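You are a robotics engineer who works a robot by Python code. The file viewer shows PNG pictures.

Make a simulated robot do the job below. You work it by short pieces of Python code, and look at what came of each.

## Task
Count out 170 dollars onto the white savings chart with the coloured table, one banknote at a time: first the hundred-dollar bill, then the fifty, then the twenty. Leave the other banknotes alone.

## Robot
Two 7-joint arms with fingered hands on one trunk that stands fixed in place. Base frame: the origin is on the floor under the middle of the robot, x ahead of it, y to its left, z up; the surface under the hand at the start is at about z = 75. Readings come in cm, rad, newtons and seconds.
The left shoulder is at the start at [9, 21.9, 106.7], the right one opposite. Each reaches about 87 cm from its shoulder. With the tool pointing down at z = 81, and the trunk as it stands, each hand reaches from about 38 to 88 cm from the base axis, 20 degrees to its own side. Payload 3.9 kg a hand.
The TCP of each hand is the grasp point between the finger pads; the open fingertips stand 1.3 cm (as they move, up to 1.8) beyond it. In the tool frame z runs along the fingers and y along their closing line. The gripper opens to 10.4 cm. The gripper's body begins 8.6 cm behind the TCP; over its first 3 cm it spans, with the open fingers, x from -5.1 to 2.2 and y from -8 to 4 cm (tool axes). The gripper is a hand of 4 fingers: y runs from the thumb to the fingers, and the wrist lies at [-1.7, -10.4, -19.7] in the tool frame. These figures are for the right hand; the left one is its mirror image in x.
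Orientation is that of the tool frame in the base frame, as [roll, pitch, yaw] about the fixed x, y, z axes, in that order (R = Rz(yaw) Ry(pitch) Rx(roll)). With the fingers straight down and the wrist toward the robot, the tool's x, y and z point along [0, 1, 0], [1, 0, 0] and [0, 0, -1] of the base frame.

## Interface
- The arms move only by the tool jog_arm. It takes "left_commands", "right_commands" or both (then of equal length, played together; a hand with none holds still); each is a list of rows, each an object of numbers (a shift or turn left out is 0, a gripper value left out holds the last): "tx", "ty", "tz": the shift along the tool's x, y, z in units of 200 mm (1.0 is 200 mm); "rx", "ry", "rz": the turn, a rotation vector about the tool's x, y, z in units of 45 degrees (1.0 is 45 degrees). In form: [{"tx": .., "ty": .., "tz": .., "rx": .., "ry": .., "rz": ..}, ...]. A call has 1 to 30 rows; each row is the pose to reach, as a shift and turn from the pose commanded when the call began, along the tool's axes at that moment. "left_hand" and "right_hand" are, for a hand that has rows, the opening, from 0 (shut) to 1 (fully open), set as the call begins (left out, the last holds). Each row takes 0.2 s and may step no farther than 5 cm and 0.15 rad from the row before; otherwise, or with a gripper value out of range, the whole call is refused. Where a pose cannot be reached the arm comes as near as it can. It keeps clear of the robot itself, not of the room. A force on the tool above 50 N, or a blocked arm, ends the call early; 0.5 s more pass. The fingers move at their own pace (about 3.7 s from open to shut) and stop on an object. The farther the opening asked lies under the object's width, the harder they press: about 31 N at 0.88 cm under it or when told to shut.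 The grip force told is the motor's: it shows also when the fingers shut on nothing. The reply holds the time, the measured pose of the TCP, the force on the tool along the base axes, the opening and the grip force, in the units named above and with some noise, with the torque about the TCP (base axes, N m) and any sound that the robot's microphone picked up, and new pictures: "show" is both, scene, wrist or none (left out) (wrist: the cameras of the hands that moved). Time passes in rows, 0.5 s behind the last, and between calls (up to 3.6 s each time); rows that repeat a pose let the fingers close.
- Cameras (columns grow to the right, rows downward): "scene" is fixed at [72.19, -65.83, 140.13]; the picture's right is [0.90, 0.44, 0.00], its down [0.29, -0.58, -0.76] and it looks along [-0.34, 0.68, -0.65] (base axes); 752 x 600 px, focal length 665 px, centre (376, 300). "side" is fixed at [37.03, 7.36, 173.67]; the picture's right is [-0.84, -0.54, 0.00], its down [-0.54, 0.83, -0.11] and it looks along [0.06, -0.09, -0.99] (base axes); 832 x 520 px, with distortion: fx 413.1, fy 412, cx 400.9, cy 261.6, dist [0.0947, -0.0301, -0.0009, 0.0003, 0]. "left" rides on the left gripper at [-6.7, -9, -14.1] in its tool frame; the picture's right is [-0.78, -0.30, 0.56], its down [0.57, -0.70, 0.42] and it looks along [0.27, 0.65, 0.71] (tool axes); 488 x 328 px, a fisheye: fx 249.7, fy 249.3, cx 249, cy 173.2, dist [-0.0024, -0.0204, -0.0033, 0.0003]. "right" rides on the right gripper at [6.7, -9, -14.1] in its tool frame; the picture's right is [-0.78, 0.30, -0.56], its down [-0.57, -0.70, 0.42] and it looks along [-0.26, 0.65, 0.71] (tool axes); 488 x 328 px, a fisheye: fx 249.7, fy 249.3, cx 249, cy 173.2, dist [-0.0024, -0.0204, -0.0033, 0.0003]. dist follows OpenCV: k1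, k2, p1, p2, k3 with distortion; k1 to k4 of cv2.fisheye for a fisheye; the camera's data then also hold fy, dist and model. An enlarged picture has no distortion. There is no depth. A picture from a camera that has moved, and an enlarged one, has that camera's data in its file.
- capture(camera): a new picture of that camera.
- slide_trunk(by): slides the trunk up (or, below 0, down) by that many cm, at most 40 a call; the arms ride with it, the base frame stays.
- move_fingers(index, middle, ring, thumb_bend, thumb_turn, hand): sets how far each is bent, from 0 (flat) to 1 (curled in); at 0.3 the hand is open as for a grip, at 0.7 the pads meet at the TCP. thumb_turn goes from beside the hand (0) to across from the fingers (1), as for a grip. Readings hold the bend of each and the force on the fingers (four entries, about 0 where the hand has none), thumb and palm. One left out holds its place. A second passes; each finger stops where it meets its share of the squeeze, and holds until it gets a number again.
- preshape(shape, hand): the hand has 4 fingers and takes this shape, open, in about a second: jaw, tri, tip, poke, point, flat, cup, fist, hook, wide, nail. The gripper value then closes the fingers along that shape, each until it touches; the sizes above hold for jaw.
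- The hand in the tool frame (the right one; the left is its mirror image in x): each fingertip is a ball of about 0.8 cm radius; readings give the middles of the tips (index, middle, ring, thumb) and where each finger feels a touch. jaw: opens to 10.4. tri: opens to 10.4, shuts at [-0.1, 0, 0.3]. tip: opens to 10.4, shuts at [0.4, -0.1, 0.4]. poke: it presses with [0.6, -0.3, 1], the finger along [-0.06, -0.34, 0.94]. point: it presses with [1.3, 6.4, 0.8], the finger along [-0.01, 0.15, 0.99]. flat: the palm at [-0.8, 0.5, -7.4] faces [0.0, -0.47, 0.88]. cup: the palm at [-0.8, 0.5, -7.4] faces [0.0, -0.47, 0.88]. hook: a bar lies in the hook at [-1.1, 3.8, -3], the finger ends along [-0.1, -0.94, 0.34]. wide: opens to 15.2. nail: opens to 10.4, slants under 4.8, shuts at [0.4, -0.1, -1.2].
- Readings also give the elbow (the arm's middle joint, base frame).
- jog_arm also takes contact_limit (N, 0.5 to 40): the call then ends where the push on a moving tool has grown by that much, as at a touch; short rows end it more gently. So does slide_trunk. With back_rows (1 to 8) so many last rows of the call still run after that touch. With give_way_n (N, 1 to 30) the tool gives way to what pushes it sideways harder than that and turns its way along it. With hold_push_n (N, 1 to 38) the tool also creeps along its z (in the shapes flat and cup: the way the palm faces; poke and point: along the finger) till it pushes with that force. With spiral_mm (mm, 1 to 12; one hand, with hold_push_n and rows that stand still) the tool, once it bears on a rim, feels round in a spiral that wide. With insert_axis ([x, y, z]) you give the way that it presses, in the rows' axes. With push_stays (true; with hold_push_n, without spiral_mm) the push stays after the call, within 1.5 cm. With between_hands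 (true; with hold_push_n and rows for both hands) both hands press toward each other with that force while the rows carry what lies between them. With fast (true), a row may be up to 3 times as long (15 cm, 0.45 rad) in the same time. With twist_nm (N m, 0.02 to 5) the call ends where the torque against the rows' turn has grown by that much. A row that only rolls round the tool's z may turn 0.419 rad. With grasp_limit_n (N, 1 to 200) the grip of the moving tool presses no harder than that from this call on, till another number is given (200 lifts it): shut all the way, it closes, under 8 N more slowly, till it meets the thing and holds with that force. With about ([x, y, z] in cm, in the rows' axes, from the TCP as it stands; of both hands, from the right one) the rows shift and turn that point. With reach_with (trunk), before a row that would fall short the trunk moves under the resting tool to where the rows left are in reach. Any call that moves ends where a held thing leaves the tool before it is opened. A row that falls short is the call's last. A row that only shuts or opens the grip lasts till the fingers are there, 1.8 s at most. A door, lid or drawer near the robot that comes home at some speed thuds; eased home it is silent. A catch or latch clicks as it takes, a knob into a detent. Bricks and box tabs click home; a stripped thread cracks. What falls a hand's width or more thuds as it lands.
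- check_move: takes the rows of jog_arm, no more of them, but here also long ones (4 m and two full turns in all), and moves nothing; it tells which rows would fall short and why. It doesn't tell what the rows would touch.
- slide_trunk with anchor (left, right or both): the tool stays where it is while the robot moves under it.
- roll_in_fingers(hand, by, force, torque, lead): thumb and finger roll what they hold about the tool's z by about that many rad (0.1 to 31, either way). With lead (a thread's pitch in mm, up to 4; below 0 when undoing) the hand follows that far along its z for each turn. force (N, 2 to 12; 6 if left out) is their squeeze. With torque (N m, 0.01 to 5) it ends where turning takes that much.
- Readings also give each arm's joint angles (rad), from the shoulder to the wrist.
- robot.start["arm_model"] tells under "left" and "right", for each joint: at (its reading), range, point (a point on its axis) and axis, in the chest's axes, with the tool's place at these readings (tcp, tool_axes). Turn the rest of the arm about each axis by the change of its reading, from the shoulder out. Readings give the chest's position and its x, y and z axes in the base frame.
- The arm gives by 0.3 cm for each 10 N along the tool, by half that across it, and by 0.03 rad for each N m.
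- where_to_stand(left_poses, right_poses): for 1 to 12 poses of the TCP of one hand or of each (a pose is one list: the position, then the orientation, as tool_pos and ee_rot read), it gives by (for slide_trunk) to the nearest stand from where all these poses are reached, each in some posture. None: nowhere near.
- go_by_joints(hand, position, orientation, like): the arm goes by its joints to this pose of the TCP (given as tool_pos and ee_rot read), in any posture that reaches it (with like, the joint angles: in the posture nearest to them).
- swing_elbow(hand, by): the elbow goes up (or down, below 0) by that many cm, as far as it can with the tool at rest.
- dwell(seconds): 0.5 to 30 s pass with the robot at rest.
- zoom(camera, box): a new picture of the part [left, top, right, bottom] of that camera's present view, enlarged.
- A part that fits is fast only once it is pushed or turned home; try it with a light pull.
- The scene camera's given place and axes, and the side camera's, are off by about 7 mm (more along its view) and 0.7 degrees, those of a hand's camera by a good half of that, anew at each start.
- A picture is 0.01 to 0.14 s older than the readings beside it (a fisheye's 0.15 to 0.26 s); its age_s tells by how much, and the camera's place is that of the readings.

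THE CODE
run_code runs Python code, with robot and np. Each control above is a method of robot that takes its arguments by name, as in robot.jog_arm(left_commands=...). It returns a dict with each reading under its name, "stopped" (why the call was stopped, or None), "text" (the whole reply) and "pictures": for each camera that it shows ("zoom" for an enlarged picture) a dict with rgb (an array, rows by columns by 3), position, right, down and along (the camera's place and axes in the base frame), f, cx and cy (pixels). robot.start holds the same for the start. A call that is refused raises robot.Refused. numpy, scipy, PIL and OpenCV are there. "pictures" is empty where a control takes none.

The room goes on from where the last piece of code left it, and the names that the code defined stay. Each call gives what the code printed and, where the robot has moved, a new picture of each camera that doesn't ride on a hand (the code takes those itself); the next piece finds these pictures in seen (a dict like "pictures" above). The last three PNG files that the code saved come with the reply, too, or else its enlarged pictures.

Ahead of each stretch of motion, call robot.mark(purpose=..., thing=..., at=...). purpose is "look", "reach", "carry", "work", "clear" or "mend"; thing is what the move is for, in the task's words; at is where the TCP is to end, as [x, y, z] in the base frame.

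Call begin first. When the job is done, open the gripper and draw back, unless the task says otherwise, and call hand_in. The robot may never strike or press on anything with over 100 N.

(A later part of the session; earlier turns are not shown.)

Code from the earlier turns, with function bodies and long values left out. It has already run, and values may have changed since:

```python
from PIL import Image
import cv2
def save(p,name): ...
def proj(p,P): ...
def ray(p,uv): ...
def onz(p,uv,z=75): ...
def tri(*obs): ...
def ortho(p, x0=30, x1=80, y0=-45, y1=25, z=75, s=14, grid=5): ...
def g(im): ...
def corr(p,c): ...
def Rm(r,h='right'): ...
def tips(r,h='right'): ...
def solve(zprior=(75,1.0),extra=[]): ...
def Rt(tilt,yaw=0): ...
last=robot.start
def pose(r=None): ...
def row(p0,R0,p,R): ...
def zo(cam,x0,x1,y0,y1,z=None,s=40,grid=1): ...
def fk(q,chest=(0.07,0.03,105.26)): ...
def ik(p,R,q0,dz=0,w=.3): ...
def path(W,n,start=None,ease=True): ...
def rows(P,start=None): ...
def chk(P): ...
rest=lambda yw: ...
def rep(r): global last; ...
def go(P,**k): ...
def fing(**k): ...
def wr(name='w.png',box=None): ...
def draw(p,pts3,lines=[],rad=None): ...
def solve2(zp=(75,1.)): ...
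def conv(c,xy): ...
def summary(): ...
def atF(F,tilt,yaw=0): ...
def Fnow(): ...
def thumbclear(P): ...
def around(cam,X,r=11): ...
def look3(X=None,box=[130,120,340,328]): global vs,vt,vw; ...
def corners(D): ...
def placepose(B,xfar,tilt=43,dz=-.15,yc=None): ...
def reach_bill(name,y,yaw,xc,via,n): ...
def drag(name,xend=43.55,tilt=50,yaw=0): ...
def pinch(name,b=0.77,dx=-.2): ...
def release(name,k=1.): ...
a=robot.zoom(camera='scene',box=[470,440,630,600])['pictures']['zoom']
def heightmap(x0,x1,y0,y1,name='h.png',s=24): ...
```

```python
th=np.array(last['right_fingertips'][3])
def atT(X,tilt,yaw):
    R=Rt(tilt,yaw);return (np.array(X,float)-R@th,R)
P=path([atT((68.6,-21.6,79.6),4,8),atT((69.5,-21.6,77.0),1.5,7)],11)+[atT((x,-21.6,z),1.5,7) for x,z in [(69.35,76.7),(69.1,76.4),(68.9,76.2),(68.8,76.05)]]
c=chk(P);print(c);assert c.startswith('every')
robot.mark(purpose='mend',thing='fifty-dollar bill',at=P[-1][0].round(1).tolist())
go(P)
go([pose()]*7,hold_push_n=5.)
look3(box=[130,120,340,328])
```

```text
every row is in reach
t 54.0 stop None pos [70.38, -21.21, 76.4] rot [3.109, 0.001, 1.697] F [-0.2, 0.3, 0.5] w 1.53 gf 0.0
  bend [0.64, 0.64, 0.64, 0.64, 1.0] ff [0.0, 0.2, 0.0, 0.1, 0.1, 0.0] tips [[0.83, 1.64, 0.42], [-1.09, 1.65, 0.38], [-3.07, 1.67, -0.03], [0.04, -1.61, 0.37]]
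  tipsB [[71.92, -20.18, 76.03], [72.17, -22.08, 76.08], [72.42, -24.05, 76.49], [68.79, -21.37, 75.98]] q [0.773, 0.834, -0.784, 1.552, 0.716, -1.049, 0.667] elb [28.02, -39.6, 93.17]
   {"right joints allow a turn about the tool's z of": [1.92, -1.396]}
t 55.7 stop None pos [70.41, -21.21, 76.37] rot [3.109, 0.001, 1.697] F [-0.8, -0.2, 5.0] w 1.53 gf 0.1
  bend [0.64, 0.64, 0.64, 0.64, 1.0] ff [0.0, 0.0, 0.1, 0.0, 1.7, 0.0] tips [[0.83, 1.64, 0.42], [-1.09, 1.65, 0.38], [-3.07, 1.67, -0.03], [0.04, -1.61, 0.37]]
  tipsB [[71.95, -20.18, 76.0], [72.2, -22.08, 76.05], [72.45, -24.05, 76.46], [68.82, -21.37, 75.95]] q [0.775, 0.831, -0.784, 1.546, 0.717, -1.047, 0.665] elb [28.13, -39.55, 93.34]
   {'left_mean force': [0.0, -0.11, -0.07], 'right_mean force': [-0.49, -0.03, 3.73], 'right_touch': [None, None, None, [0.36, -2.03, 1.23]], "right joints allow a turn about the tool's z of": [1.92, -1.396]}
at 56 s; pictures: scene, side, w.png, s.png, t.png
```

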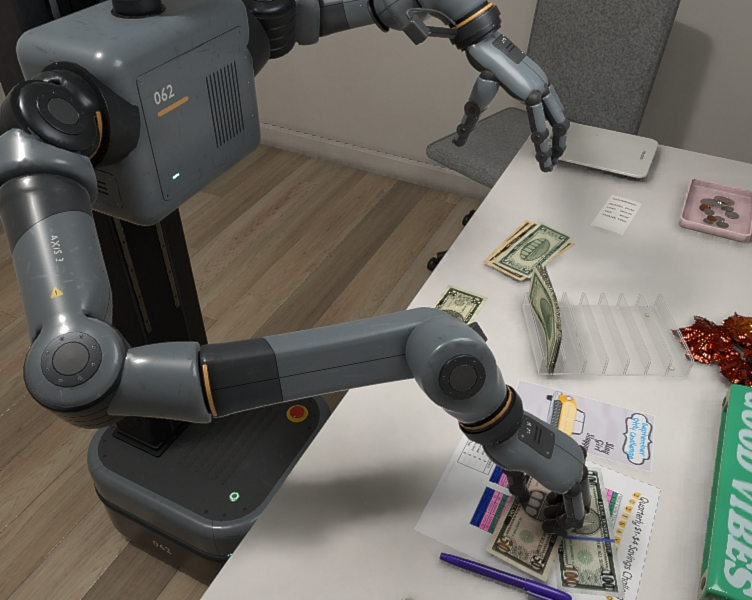

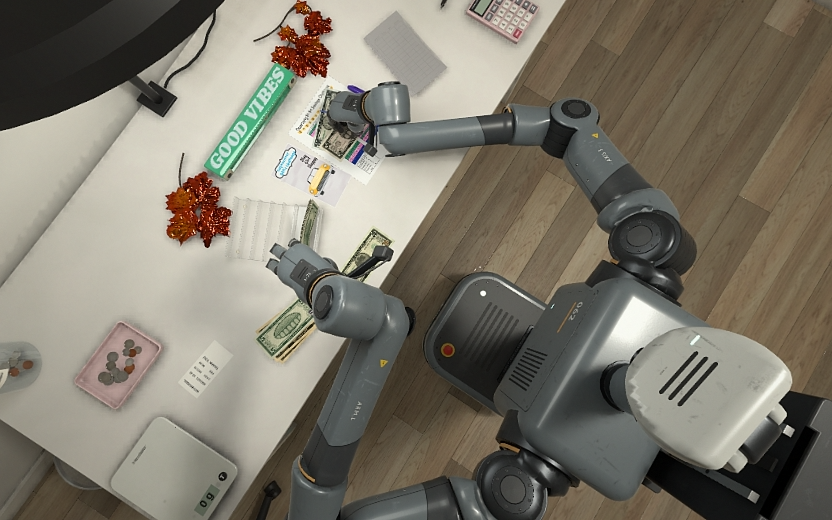

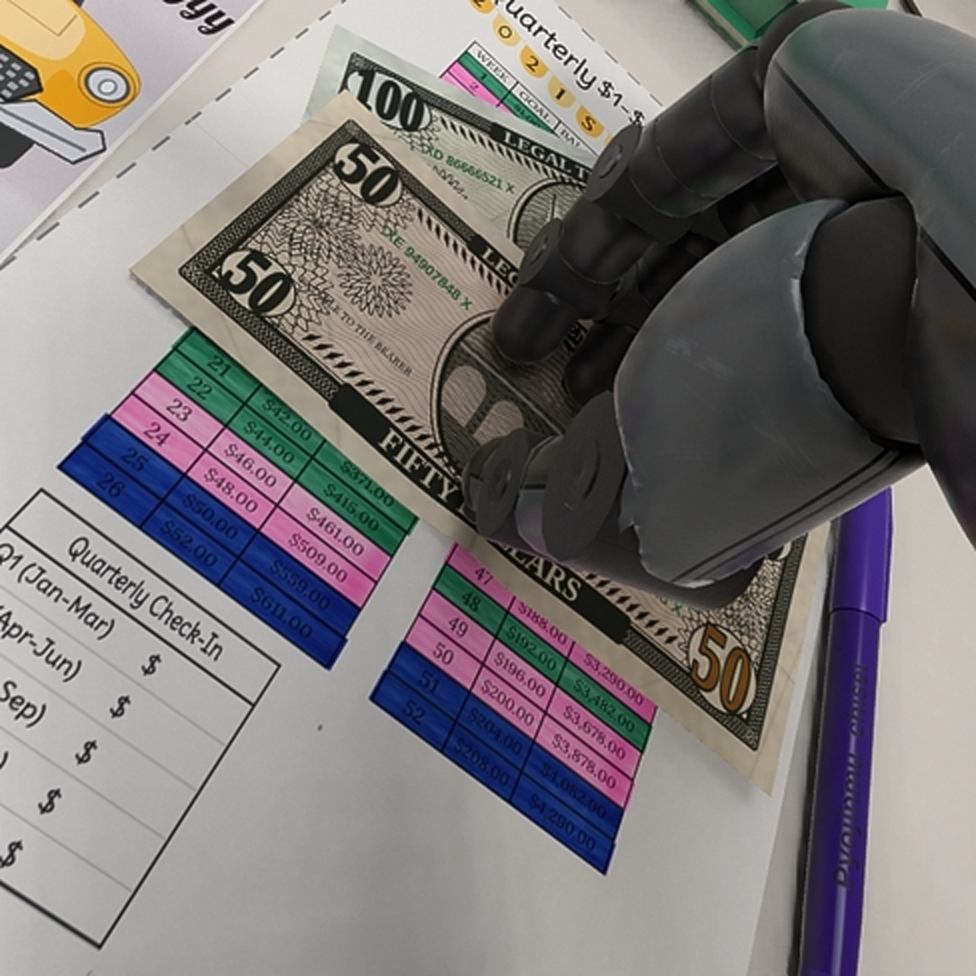

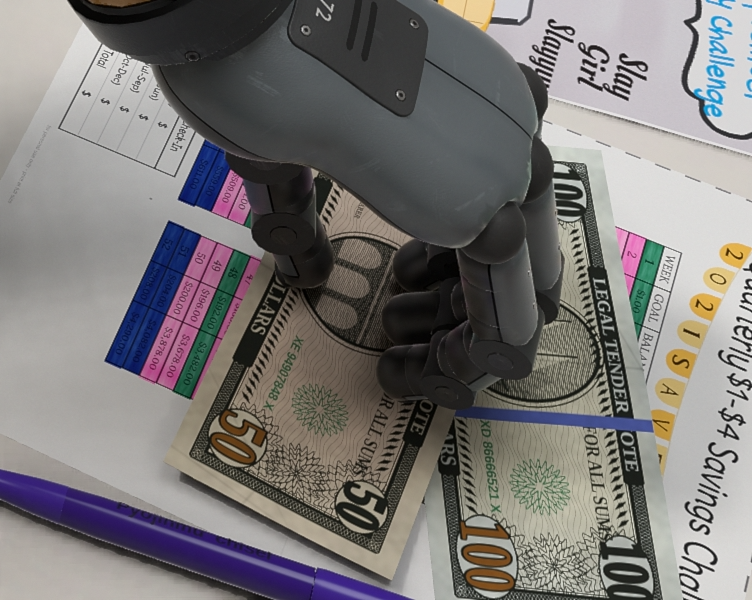

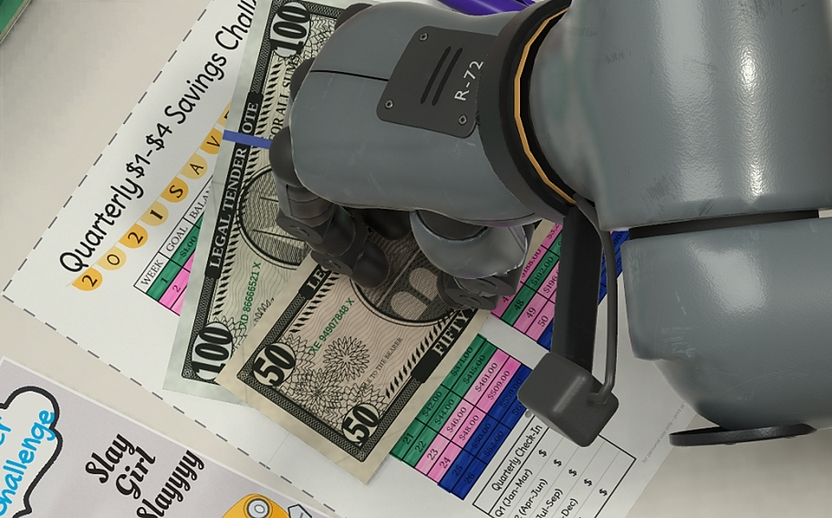

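```python
p,R=pose()
P=path([(p+[0,0,2],R),(p+[-4,1.5,5.5],Rt(12,6)),((59,-15,83.3),Rt(25,5))],11)
c=chk(P+[atF((52.5,-5,83.5),33,1),atF((48.7,2.7,80.6),35,0),atF((49.6,2.7,75.8),33,0),atF((43.5,2.7,75.7),55,7),atF((44,2.7,79),55,7),atF((52,-10,83),48,7),atF((68,-21,78),40,10)]);print(c);assert c.startswith('every')
robot.mark(purpose='clear',thing='fifty-dollar bill',at=[59,-15,83.3])
go(P)
heightmap(66,76,-31,-12)
save(around('scene',[71,-21,75]),'s.png')
```

```text
every row is in reach
t 58.3 stop None pos [59.01, -14.87, 83.01] rot [2.712, -0.002, 1.658] F [-0.5, 0.1, -0.6] w 1.59 gf 0.1
  bend [0.64, 0.64, 0.64, 0.64, 1.0] ff [0.1, 0.0, 0.0, 0.0, 0.0, 0.1] tips [[0.83, 1.64, 0.42], [-1.09, 1.65, 0.38], [-3.07, 1.67, -0.03], [0.04, -1.61, 0.37]]
  tipsB [[60.6, -13.9, 83.31], [60.76, -15.81, 83.35], [60.78, -17.8, 83.73], [57.7, -14.94, 82.0]] q [0.379, 0.932, -0.714, 2.19, 0.028, -1.096, 1.121] elb [19.1, -43.56, 89.11]
   {"right joints allow a turn about the tool's z of": [1.745, -4.363]}
x\y  -12.5 -13.5 -14.5 -15.5 -16.5 -17.5 -18.5 -19.5 -20.5 -21.5 -22.5 -23.5 -24.5 -25.5 -26.5 -27.5 -28.5 -29.5 -30.5
75.5  -0.0   0.1   0.1   0.1   0.1   0.1   0.1   0.1   0.2   0.2   0.1   0.1   0.1   0.1   0.1   0.1   0.1   0.6  -0.0
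75.0  -0.0   0.1   0.1   0.1   0.1   0.1   0.1   0.1   0.2   0.2   0.1   0.1   0.1   0.1   0.1   0.1   0.1   0.6   0.1
74.5  -0.0   0.1   0.1   0.1   0.1   0.1   0.1   0.1   0.2   0.2   0.1   0.1   0.1   0.1   0.2   0.1   0.3   0.6     .
74.0  -0.0   0.1   0.1   0.2   0.1   0.1   0.2   0.2   0.2   0.2   0.2   0.2   0.1   0.2   0.5   0.3   0.6     .   0.8
73.5  -0.0   0.1   0.2   0.2   0.2   0.3   0.2   0.2   0.2   0.2   0.2   0.2   0.2   0.2   0.5   0.4   0.5   1.0   0.8
73.0  -0.0   0.2   0.2   0.2   0.2   0.2   0.2   0.2   0.2   0.3   0.3   0.2   0.2   0.2   0.3   0.4   0.5   1.0  -0.2
72.5  -0.0   0.2   0.2   0.2   0.2   0.2   0.2   0.2   0.2   0.3   0.3   0.2   0.2   0.2   0.3   0.4   0.5   1.1  -0.2
72.0  -0.0   0.2   0.2   0.2   0.2   0.2   0.2   0.2   0.2   0.3   0.2   0.2   0.2   0.2   0.3   0.4   0.5   1.1   1.4
71.5  -0.0   0.2   0.2   0.2   0.2   0.2   0.2   0.2   0.3   0.3   0.2   0.2   0.2   0.2   0.3   0.4   0.5   1.2   1.4
71.0  -0.0   0.2   0.2   0.2   0.2   0.2   0.2   0.2   0.2   0.2   0.2   0.2   0.2   0.2   0.3   0.4   0.5   1.2   2.2
70.5  -0.0   0.2   0.2   0.2   0.2   0.2   0.1   0.1   0.2   0.2   0.2   0.2   0.2   0.2   0.3   0.5   0.6   1.3   2.3
70.0  -0.0   0.2   0.2   0.2   0.2   0.2   0.1   0.1   0.2   0.2   0.1   0.2   0.2   0.2   0.4   0.5   0.6   1.4   2.4
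69.5  -0.0   0.2   0.3   0.2   0.2   0.2   0.2   0.1   0.2   0.2   0.2   0.1   0.2   0.4   0.4   0.5   0.6   1.4   2.5
69.0  -0.1   0.3   0.3   0.2   0.2   0.2   0.2   0.1   0.1   0.2   0.2   0.2   0.2   0.3   0.5   0.6   0.6   1.5   2.6
68.5   0.9   0.3   0.3   0.2   0.2   0.3   0.1   0.2   0.4   0.5   0.3   0.3   0.3   0.4   0.5   0.6   0.6     .   2.7
68.0   0.9     .   0.3   0.2   0.4   0.2   0.2   0.2   0.4   0.6   0.4   0.3   0.3   0.4   0.5   0.6   0.7     .   0.6
67.5   0.9     .   0.1   0.1   0.6   0.2   0.2   0.2   0.1     .     .   0.4   0.4   0.5   0.5   0.6   0.7     .   0.6
67.0   1.0   1.0  -0.0  -0.0   0.1   0.4  -0.0  -0.0  -0.0  -0.0   0.1   0.4   3.0   3.0  -0.0   3.0     .  -0.0   0.6
66.5   1.0   1.0  -0.0  -0.0  -0.0   0.1  -0.0  -0.0  -0.0  -0.0  -0.0  -0.1   0.1  -0.1  -0.0  -0.0  -0.3  -0.3   0.4
at 58 s; pictures: scene, side, h.png, s.png
```

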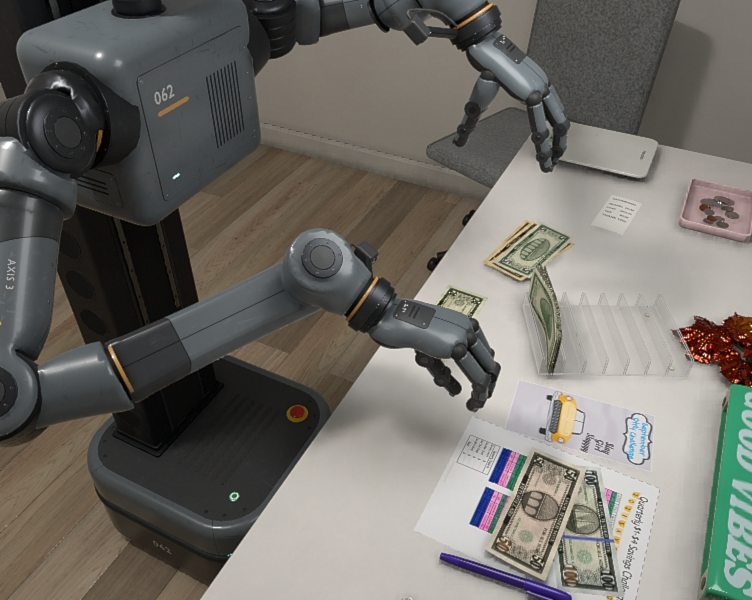

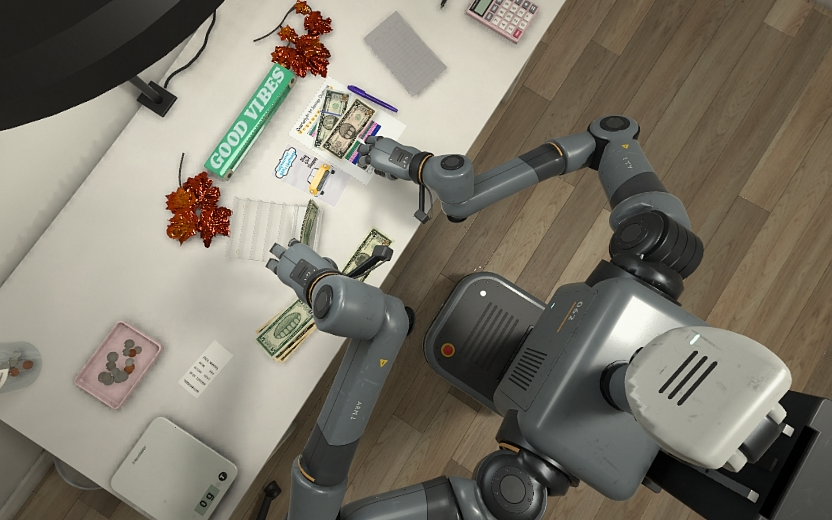

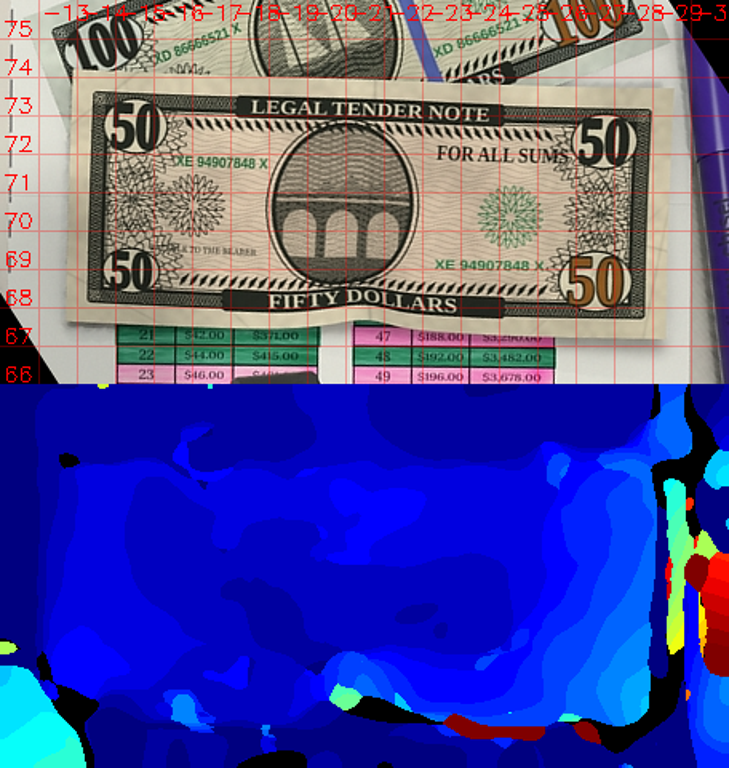

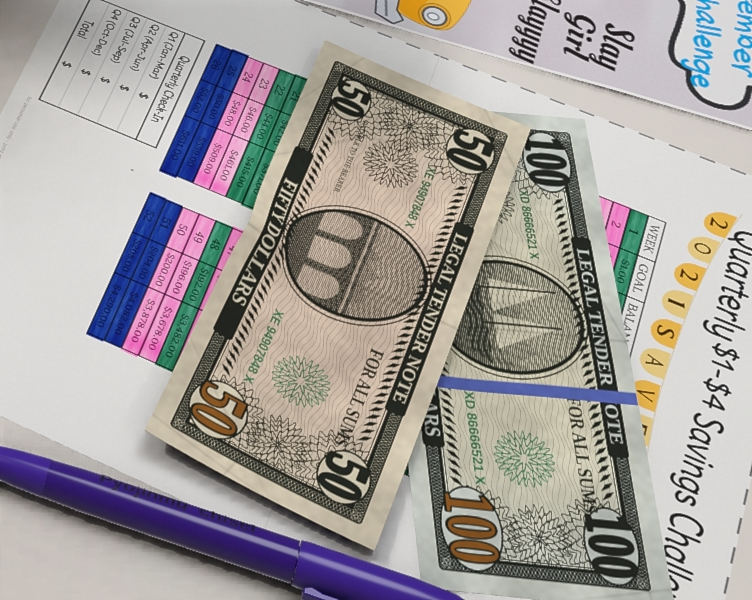

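```python
y=2.8;xc=49.55
P=path([atF((52.3,-4.5,83.3),32,1),atF((xc-.7,y-.2,80.7),35,0),atF((xc-.15,y,76.7),35,0)],17)
tc=thumbclear(P);c=chk(P+[atF((xc,y,75.8),35,0),atF((43.5,y,75.7),55,7),atF((44,y,79),55,7),atF((52,-10,83),48,7),atF((68,-21,78),40,10)]);print(tc,c)
assert c.startswith('every') and tc.min()>.6
robot.mark(purpose='reach',thing='twenty-dollar bill',at=atF((xc,y,75.9),35,0)[0].round(1).tolist())
fing(index=.7,middle=.7,ring=.7,thumb_bend=0.,thumb_turn=.965)
r=go(P);assert not r['stopped']
go(path([atF((xc,y,75.95),35,0)],4),contact_limit=3.)
look3()
```

```text
[4.61 4.57 4.51 4.42 4.33 4.21 4.09 3.97 3.83 3.38 2.88 2.45 2.01 1.47
 1.24 1.05 0.9 ] every row is in reach
t 59.6 stop None pos [59.04, -14.9, 83.0] rot [2.713, -0.002, 1.658] F [0.0, 1.0, 0.3] w 4.31 gf 0.1
  bend [0.68, 0.69, 0.69, 0.37, 0.93] ff [0.0, 0.0, 0.1, 0.0, 0.0, 0.0] tips [[0.85, 1.0, 0.46], [-1.08, 0.89, 0.41], [-3.04, 1.03, -0.04], [0.86, -4.86, 0.37]]
  tipsB [[60.06, -13.96, 83.0], [60.11, -15.89, 82.99], [60.22, -17.85, 83.46], [54.71, -14.41, 80.65]] q [0.38, 0.932, -0.714, 2.189, 0.03, -1.096, 1.121] elb [19.1, -43.56, 89.11]
   {'left_mean force': [-0.14, -0.2, -0.05], 'right_mean force': [-0.16, 0.03, -0.13]}
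t 63.5 stop None pos [48.68, 2.97, 76.48] rot [2.529, 0.0, 1.57] F [0.6, -0.4, 0.4] w 6.62 gf 0.2
  bend [0.69, 0.7, 0.7, 0.15, 0.91] ff [0.0, 0.0, 0.0, 0.0, 0.0, 0.0] tips [[0.7, 0.73, 0.41], [-1.04, 0.83, 0.39], [-3.07, 0.79, 0.03], [0.98, -7.35, -0.47]]
  tipsB [[49.51, 3.67, 76.56], [49.58, 1.93, 76.64], [49.34, -0.1, 76.91], [42.4, 3.96, 72.64]] q [0.405, 0.449, -1.251, 1.986, -0.731, -1.442, 1.45] elb [20.21, -31.36, 80.7]
   {"right joints allow a turn about the tool's z of": [1.047, -3.142]}
t 64.8 stop None pos [48.73, 3.18, 75.84] rot [2.529, 0.0, 1.57] F [-0.5, 1.0, 0.0] w 6.58 gf 0.1
  bend [0.69, 0.7, 0.7, 0.18, 0.92] ff [0.0, 0.1, 0.0, 0.1, 0.1, 0.0] tips [[0.7, 0.73, 0.41], [-1.04, 0.83, 0.39], [-3.07, 0.79, 0.03], [0.73, -7.17, -0.44]]
  tipsB [[49.56, 3.88, 75.92], [49.63, 2.14, 76.0], [49.39, 0.11, 76.27], [42.61, 3.91, 72.08]] q [0.4, 0.445, -1.257, 1.969, -0.742, -1.433, 1.464] elb [19.88, -31.4, 80.93]
   {"right joints allow a turn about the tool's z of": [1.047, -3.142]}
at 65 s; pictures: scene, side, w.png, s.png, t.png
```

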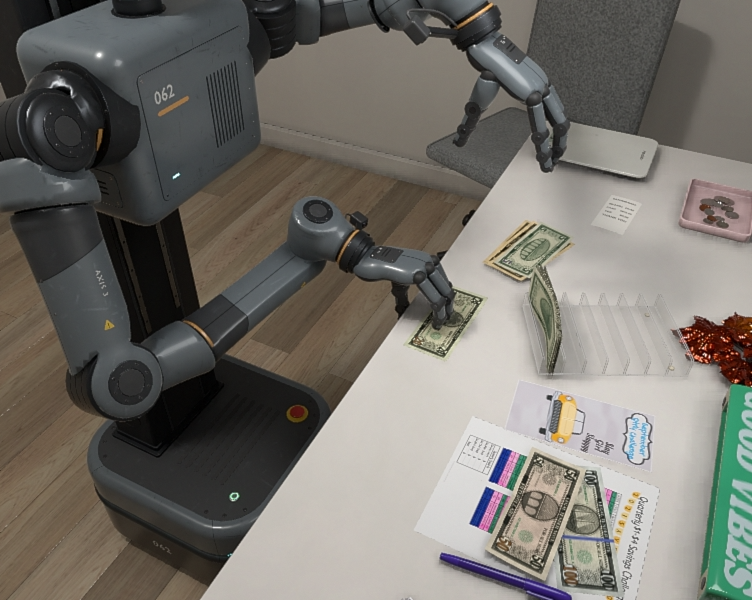

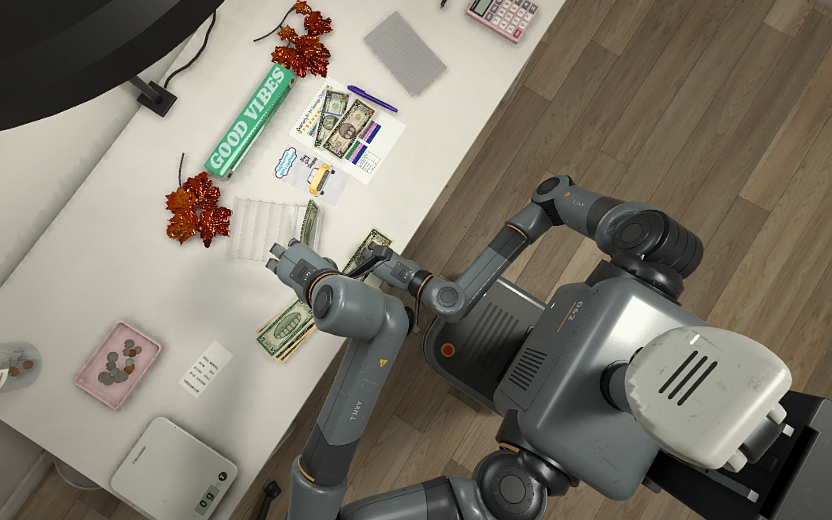

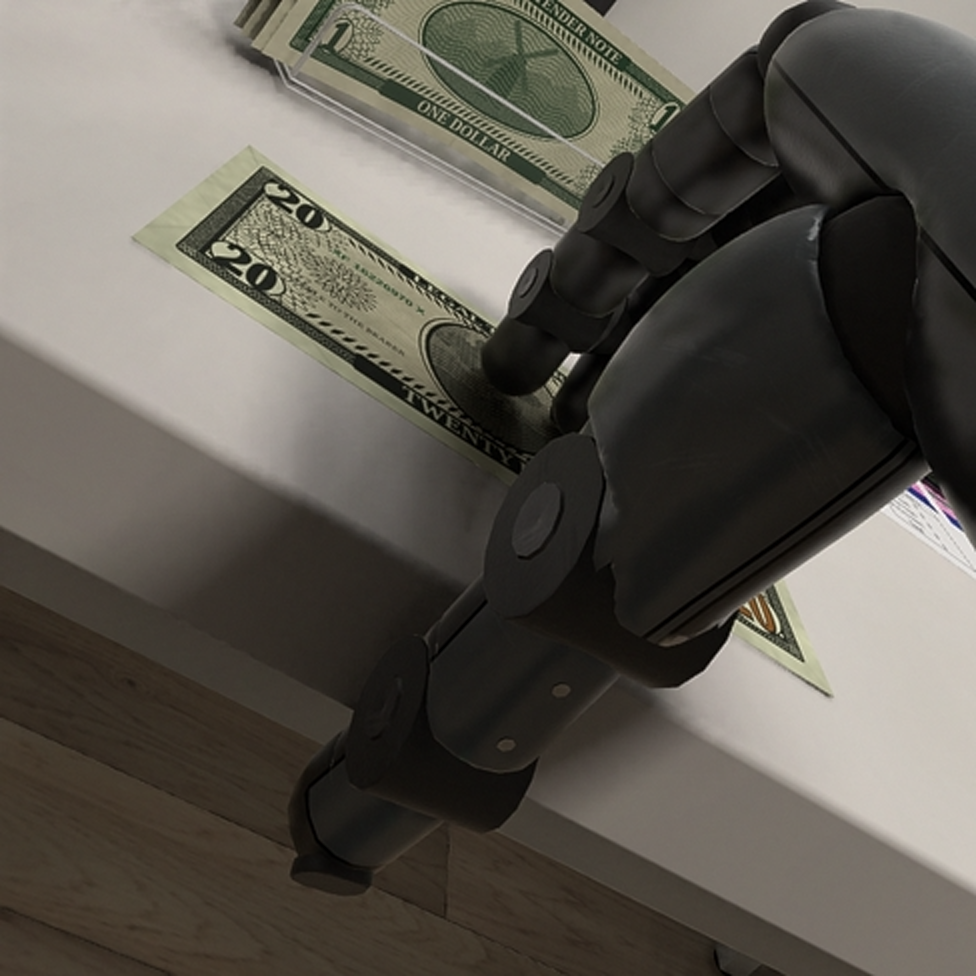

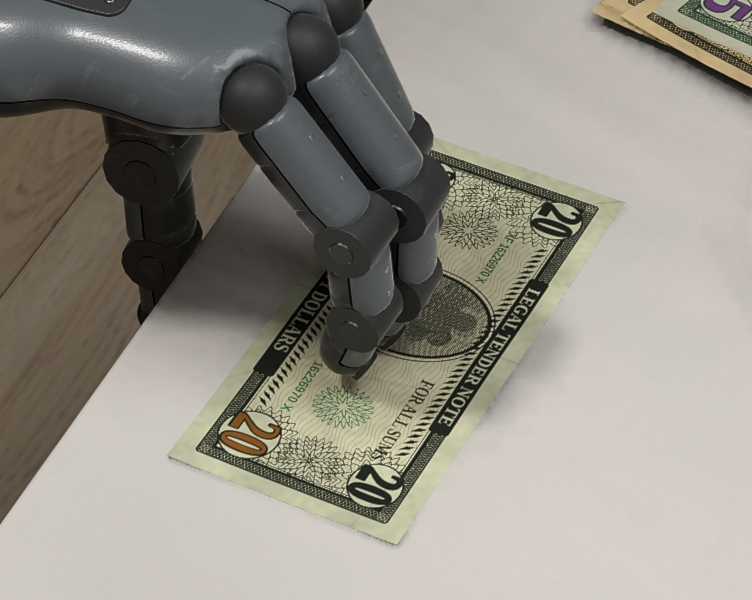

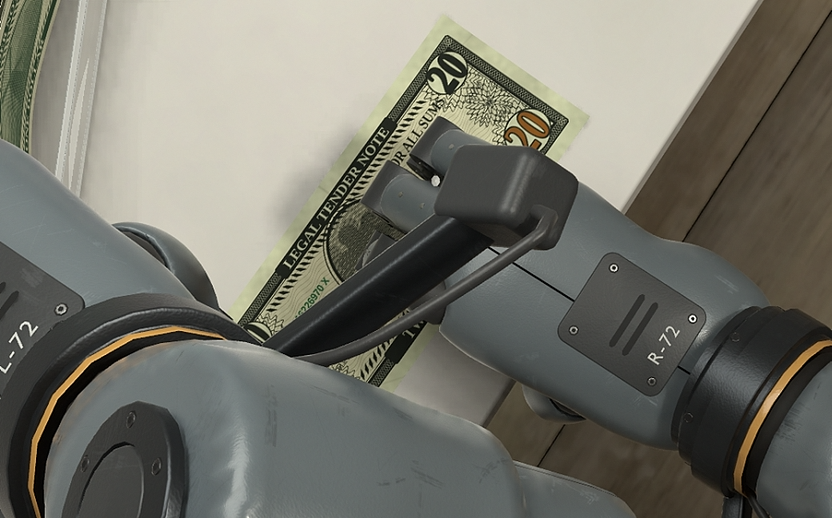

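```python
drag('twenty-dollar bill',xend=43.6,tilt=55,yaw=7)
Image.fromarray(zo('scene',39,51,-7,13)).save('a.png')
w3=wr(box=[130,120,340,328]);save(around('scene',pose()[0]),'s.png')
```

```text
every row is in reach
t 68.9 stop None pos [42.85, 2.97, 75.1] rot [2.174, -0.003, 1.693] F [1.1, -0.8, 3.2] w 6.62 gf 0.2
  bend [0.67, 0.67, 0.7, 0.22, 0.92] ff [0.2, 0.1, 0.1, 0.1, 0.0, 0.0] tips [[0.85, 0.92, 0.47], [-1.08, 1.09, 0.52], [-3.07, 0.79, 0.03], [0.86, -7.19, -0.28]]
  tipsB [[43.65, 3.92, 75.59], [44.02, 2.02, 75.7], [43.69, -0.02, 75.72], [38.47, 3.32, 69.34]] q [0.337, 0.583, -1.45, 1.913, -1.26, -1.375, 1.789] elb [17.18, -35.1, 81.46]
   {"right joints allow a turn about the tool's z of": [1.571, -3.142]}
at 69 s; pictures: scene, side, a.png, w.png, s.png
```

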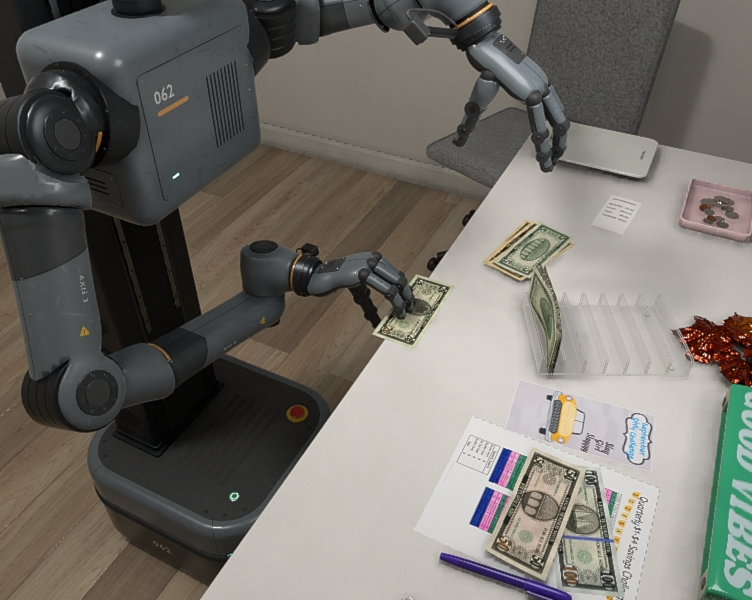

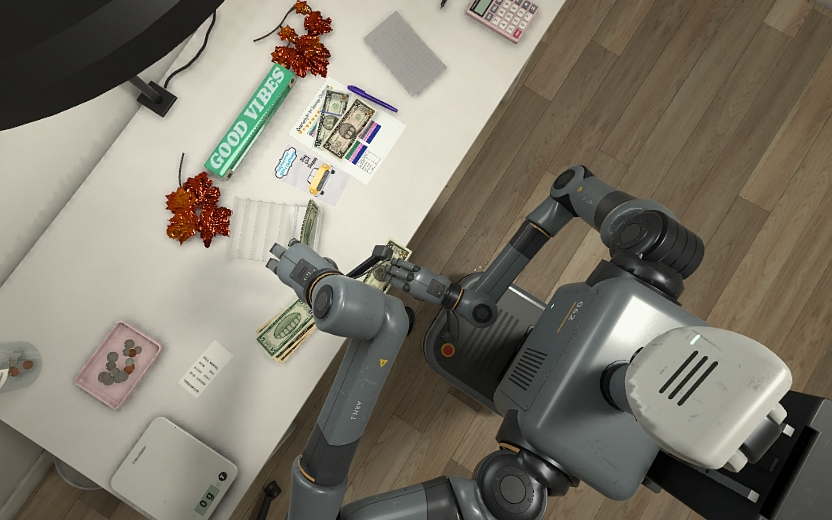

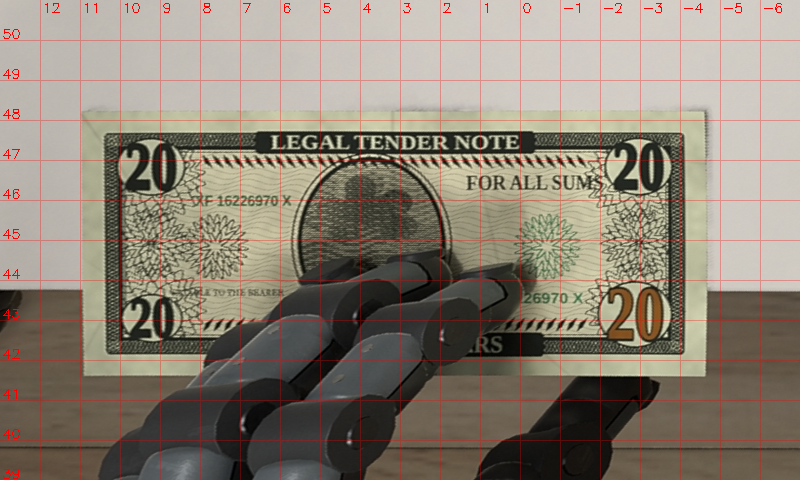

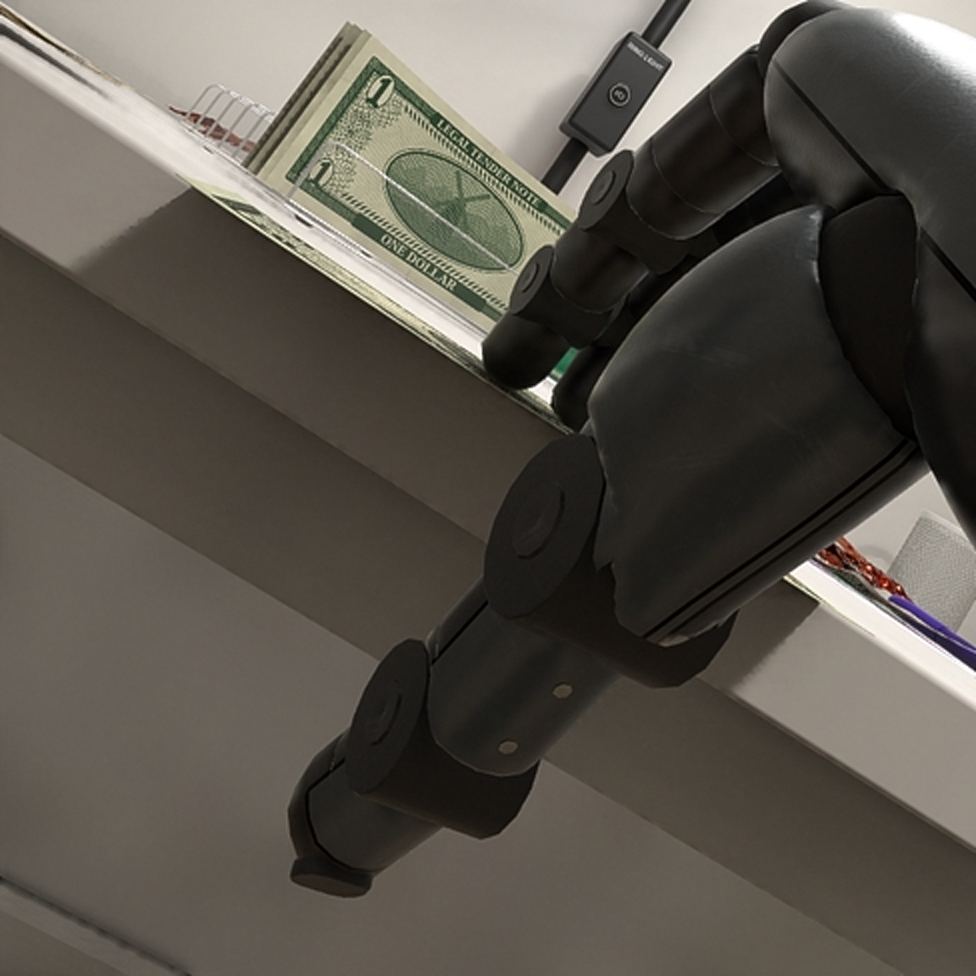

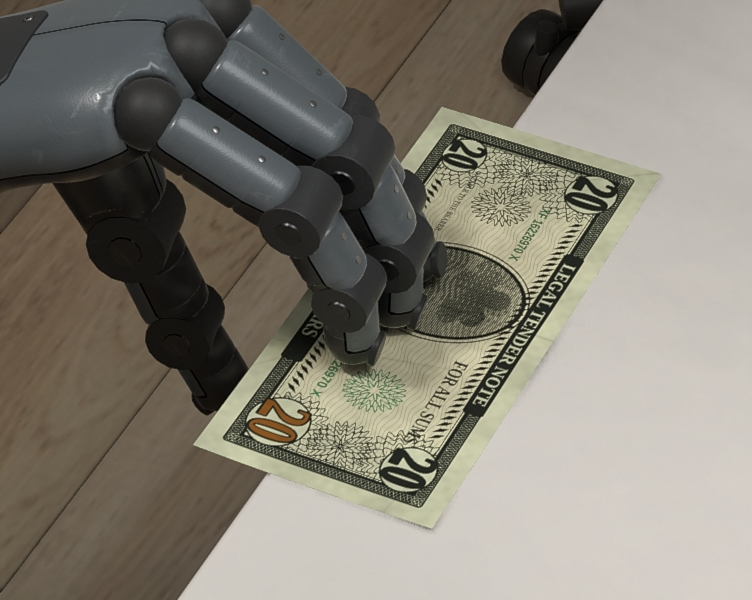

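```python
robot.mark(purpose='reach',thing='twenty-dollar bill',at=pose()[0].round(1).tolist())
fing(thumb_bend=.68,thumb_turn=1.0)
```

```text
t 70.2 stop None pos [42.85, 2.97, 75.1] rot [2.174, -0.003, 1.693] F [0.6, 0.6, 3.4] w 3.62 gf 0.1
  bend [0.67, 0.67, 0.7, 0.36, 1.0] ff [0.2, 0.0, 0.0, 0.0, 0.0, 0.1] tips [[0.85, 0.92, 0.47], [-1.08, 1.09, 0.52], [-3.07, 0.79, 0.03], [-0.4, -3.99, 0.49]]
  tipsB [[43.65, 3.92, 75.59], [44.02, 2.02, 75.7], [43.69, -0.02, 75.72], [41.05, 2.36, 71.53]] q [0.337, 0.583, -1.45, 1.913, -1.258, -1.375, 1.789] elb [17.18, -35.1, 81.46]
   {'left_mean force': [0.39, -0.28, 0.11], 'right_mean force': [0.6, -0.3, 3.51]}
at 70 s; pictures: scene, side
```

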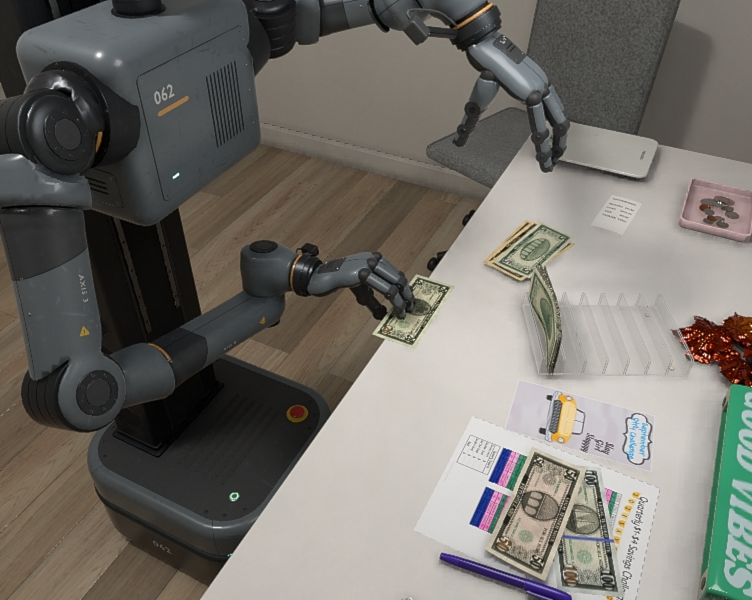

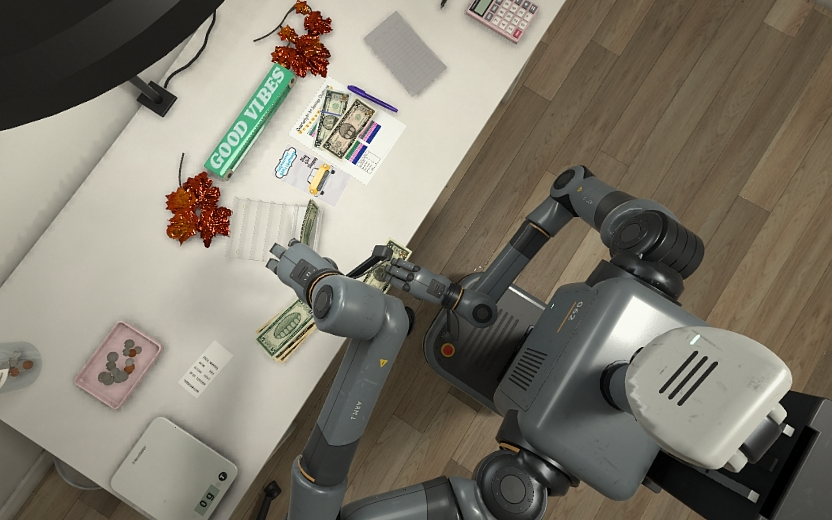

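```python
fing(thumb_bend=.68,thumb_turn=.982)
```

```text
t 71.5 stop None pos [42.85, 2.97, 75.1] rot [2.174, -0.003, 1.693] F [0.8, -1.0, 3.2] w 1.23 gf 0.2
  bend [0.67, 0.67, 0.7, 0.68, 1.0] ff [0.2, 0.1, 0.0, 0.0, 0.0, 0.1] tips [[0.85, 0.92, 0.47], [-1.08, 1.09, 0.52], [-3.07, 0.79, 0.03], [0.12, -1.78, 0.4]]
  tipsB [[43.65, 3.92, 75.59], [44.02, 2.02, 75.7], [43.69, -0.02, 75.72], [42.16, 3.01, 73.41]] q [0.337, 0.583, -1.45, 1.913, -1.258, -1.375, 1.789] elb [17.18, -35.1, 81.46]
   {'left_mean force': [-0.08, 0.14, 0.01], 'right_mean force': [0.51, -0.48, 3.74]}
at 71 s; pictures: scene, side
```

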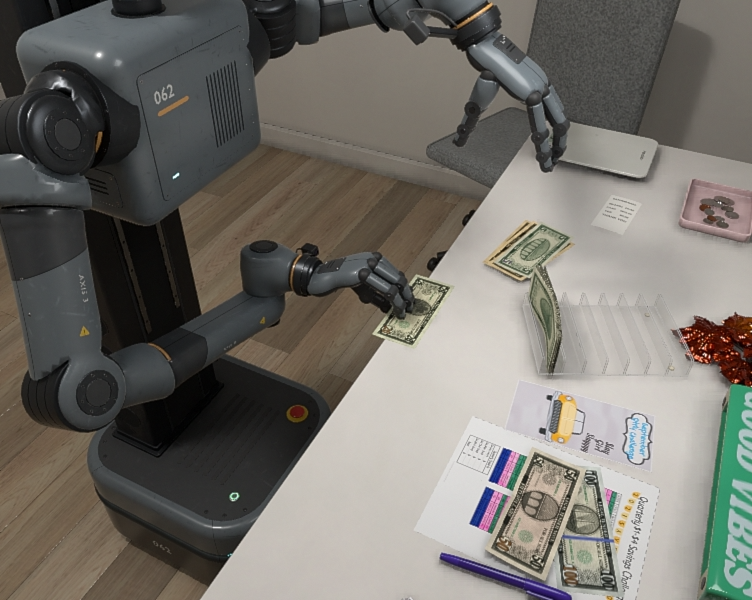

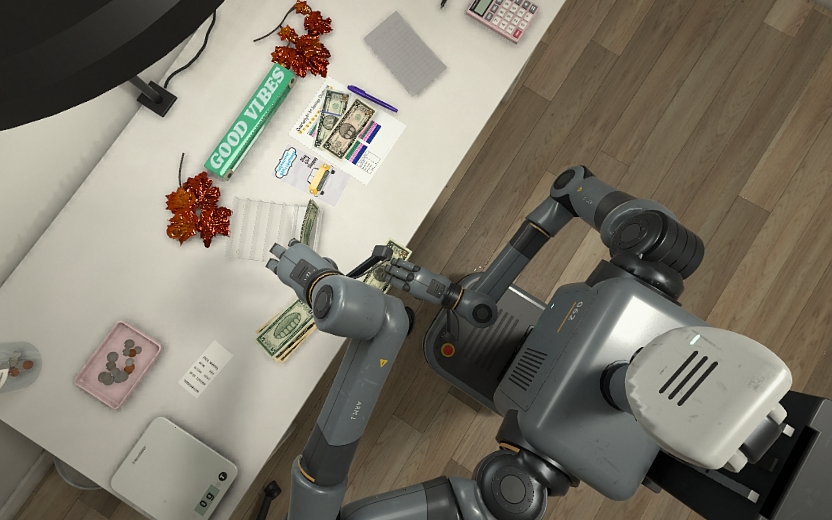

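```python
fing(thumb_turn=.97,middle=.64,ring=.63)
```

```text
t 72.8 stop None pos [42.85, 2.97, 75.08] rot [2.177, -0.003, 1.691] F [-0.3, -0.9, 3.4] w 0.73 gf 0.1
  bend [0.67, 0.64, 0.65, 0.68, 1.0] ff [0.4, 0.0, 0.0, 0.0, 0.0, 0.0] tips [[0.85, 0.92, 0.47], [-1.06, 1.53, 0.4], [-3.14, 1.46, -0.01], [0.27, -1.13, 0.33]]
  tipsB [[43.65, 3.92, 75.57], [44.17, 2.06, 76.11], [44.04, -0.05, 76.28], [42.45, 3.2, 73.96]] q [0.337, 0.583, -1.45, 1.913, -1.258, -1.375, 1.791] elb [17.18, -35.1, 81.46]
   {'left_mean force': [-0.02, 0.05, -0.05], 'right_mean force': [0.19, -0.29, 2.91], 'right_touch': [[0.83, 0.4, 0.88], None, None, None]}
at 73 s; pictures: scene, side
```

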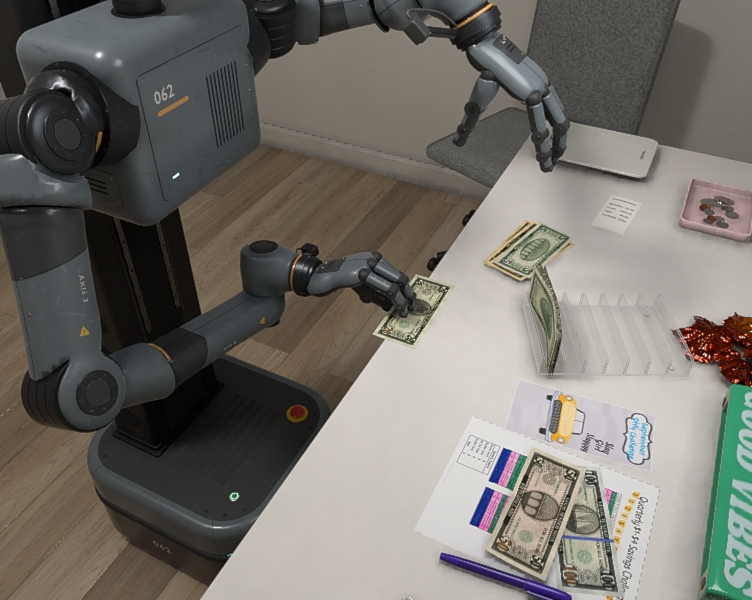

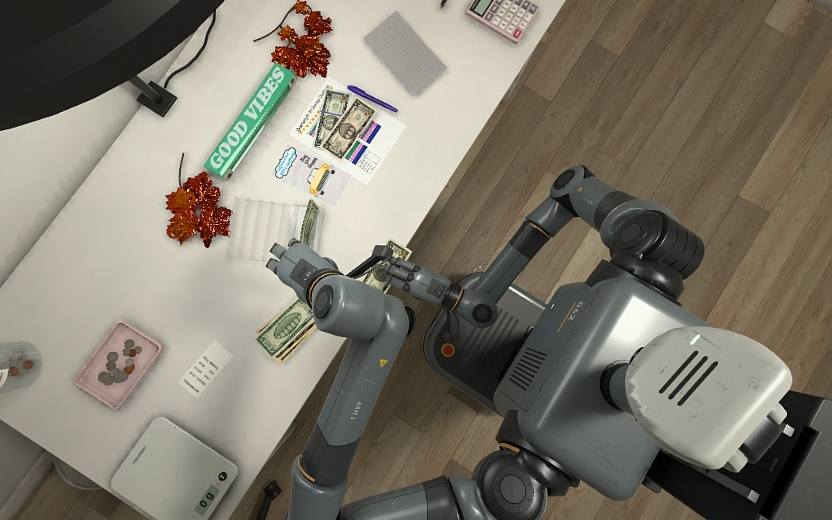

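```python
fing(thumb_bend=.77)
look3(box=[160,140,320,280])
```

```text
t 73.7 stop None pos [42.92, 3.04, 75.11] rot [2.178, -0.003, 1.693] F [-0.4, -0.3, 0.8] w 0.01 gf 0.1
  bend [0.66, 0.64, 0.63, 0.74, 1.0] ff [0.2, 0.0, 0.0, 0.1, 0.2, 0.1] tips [[0.81, 1.11, 0.54], [-1.06, 1.53, 0.4], [-3.1, 1.64, -0.03], [0.49, -0.32, 0.11]]
  tipsB [[43.89, 3.97, 75.72], [44.24, 2.13, 76.14], [44.2, 0.07, 76.46], [42.77, 3.52, 74.79]] q [0.337, 0.583, -1.452, 1.913, -1.257, -1.374, 1.789] elb [17.18, -35.1, 81.46]
   {'left_mean force': [0.01, -0.14, 0.27], 'right_mean force': [0.3, -0.2, 1.78]}
at 74 s; pictures: scene, side, w.png, s.png, t.png
```

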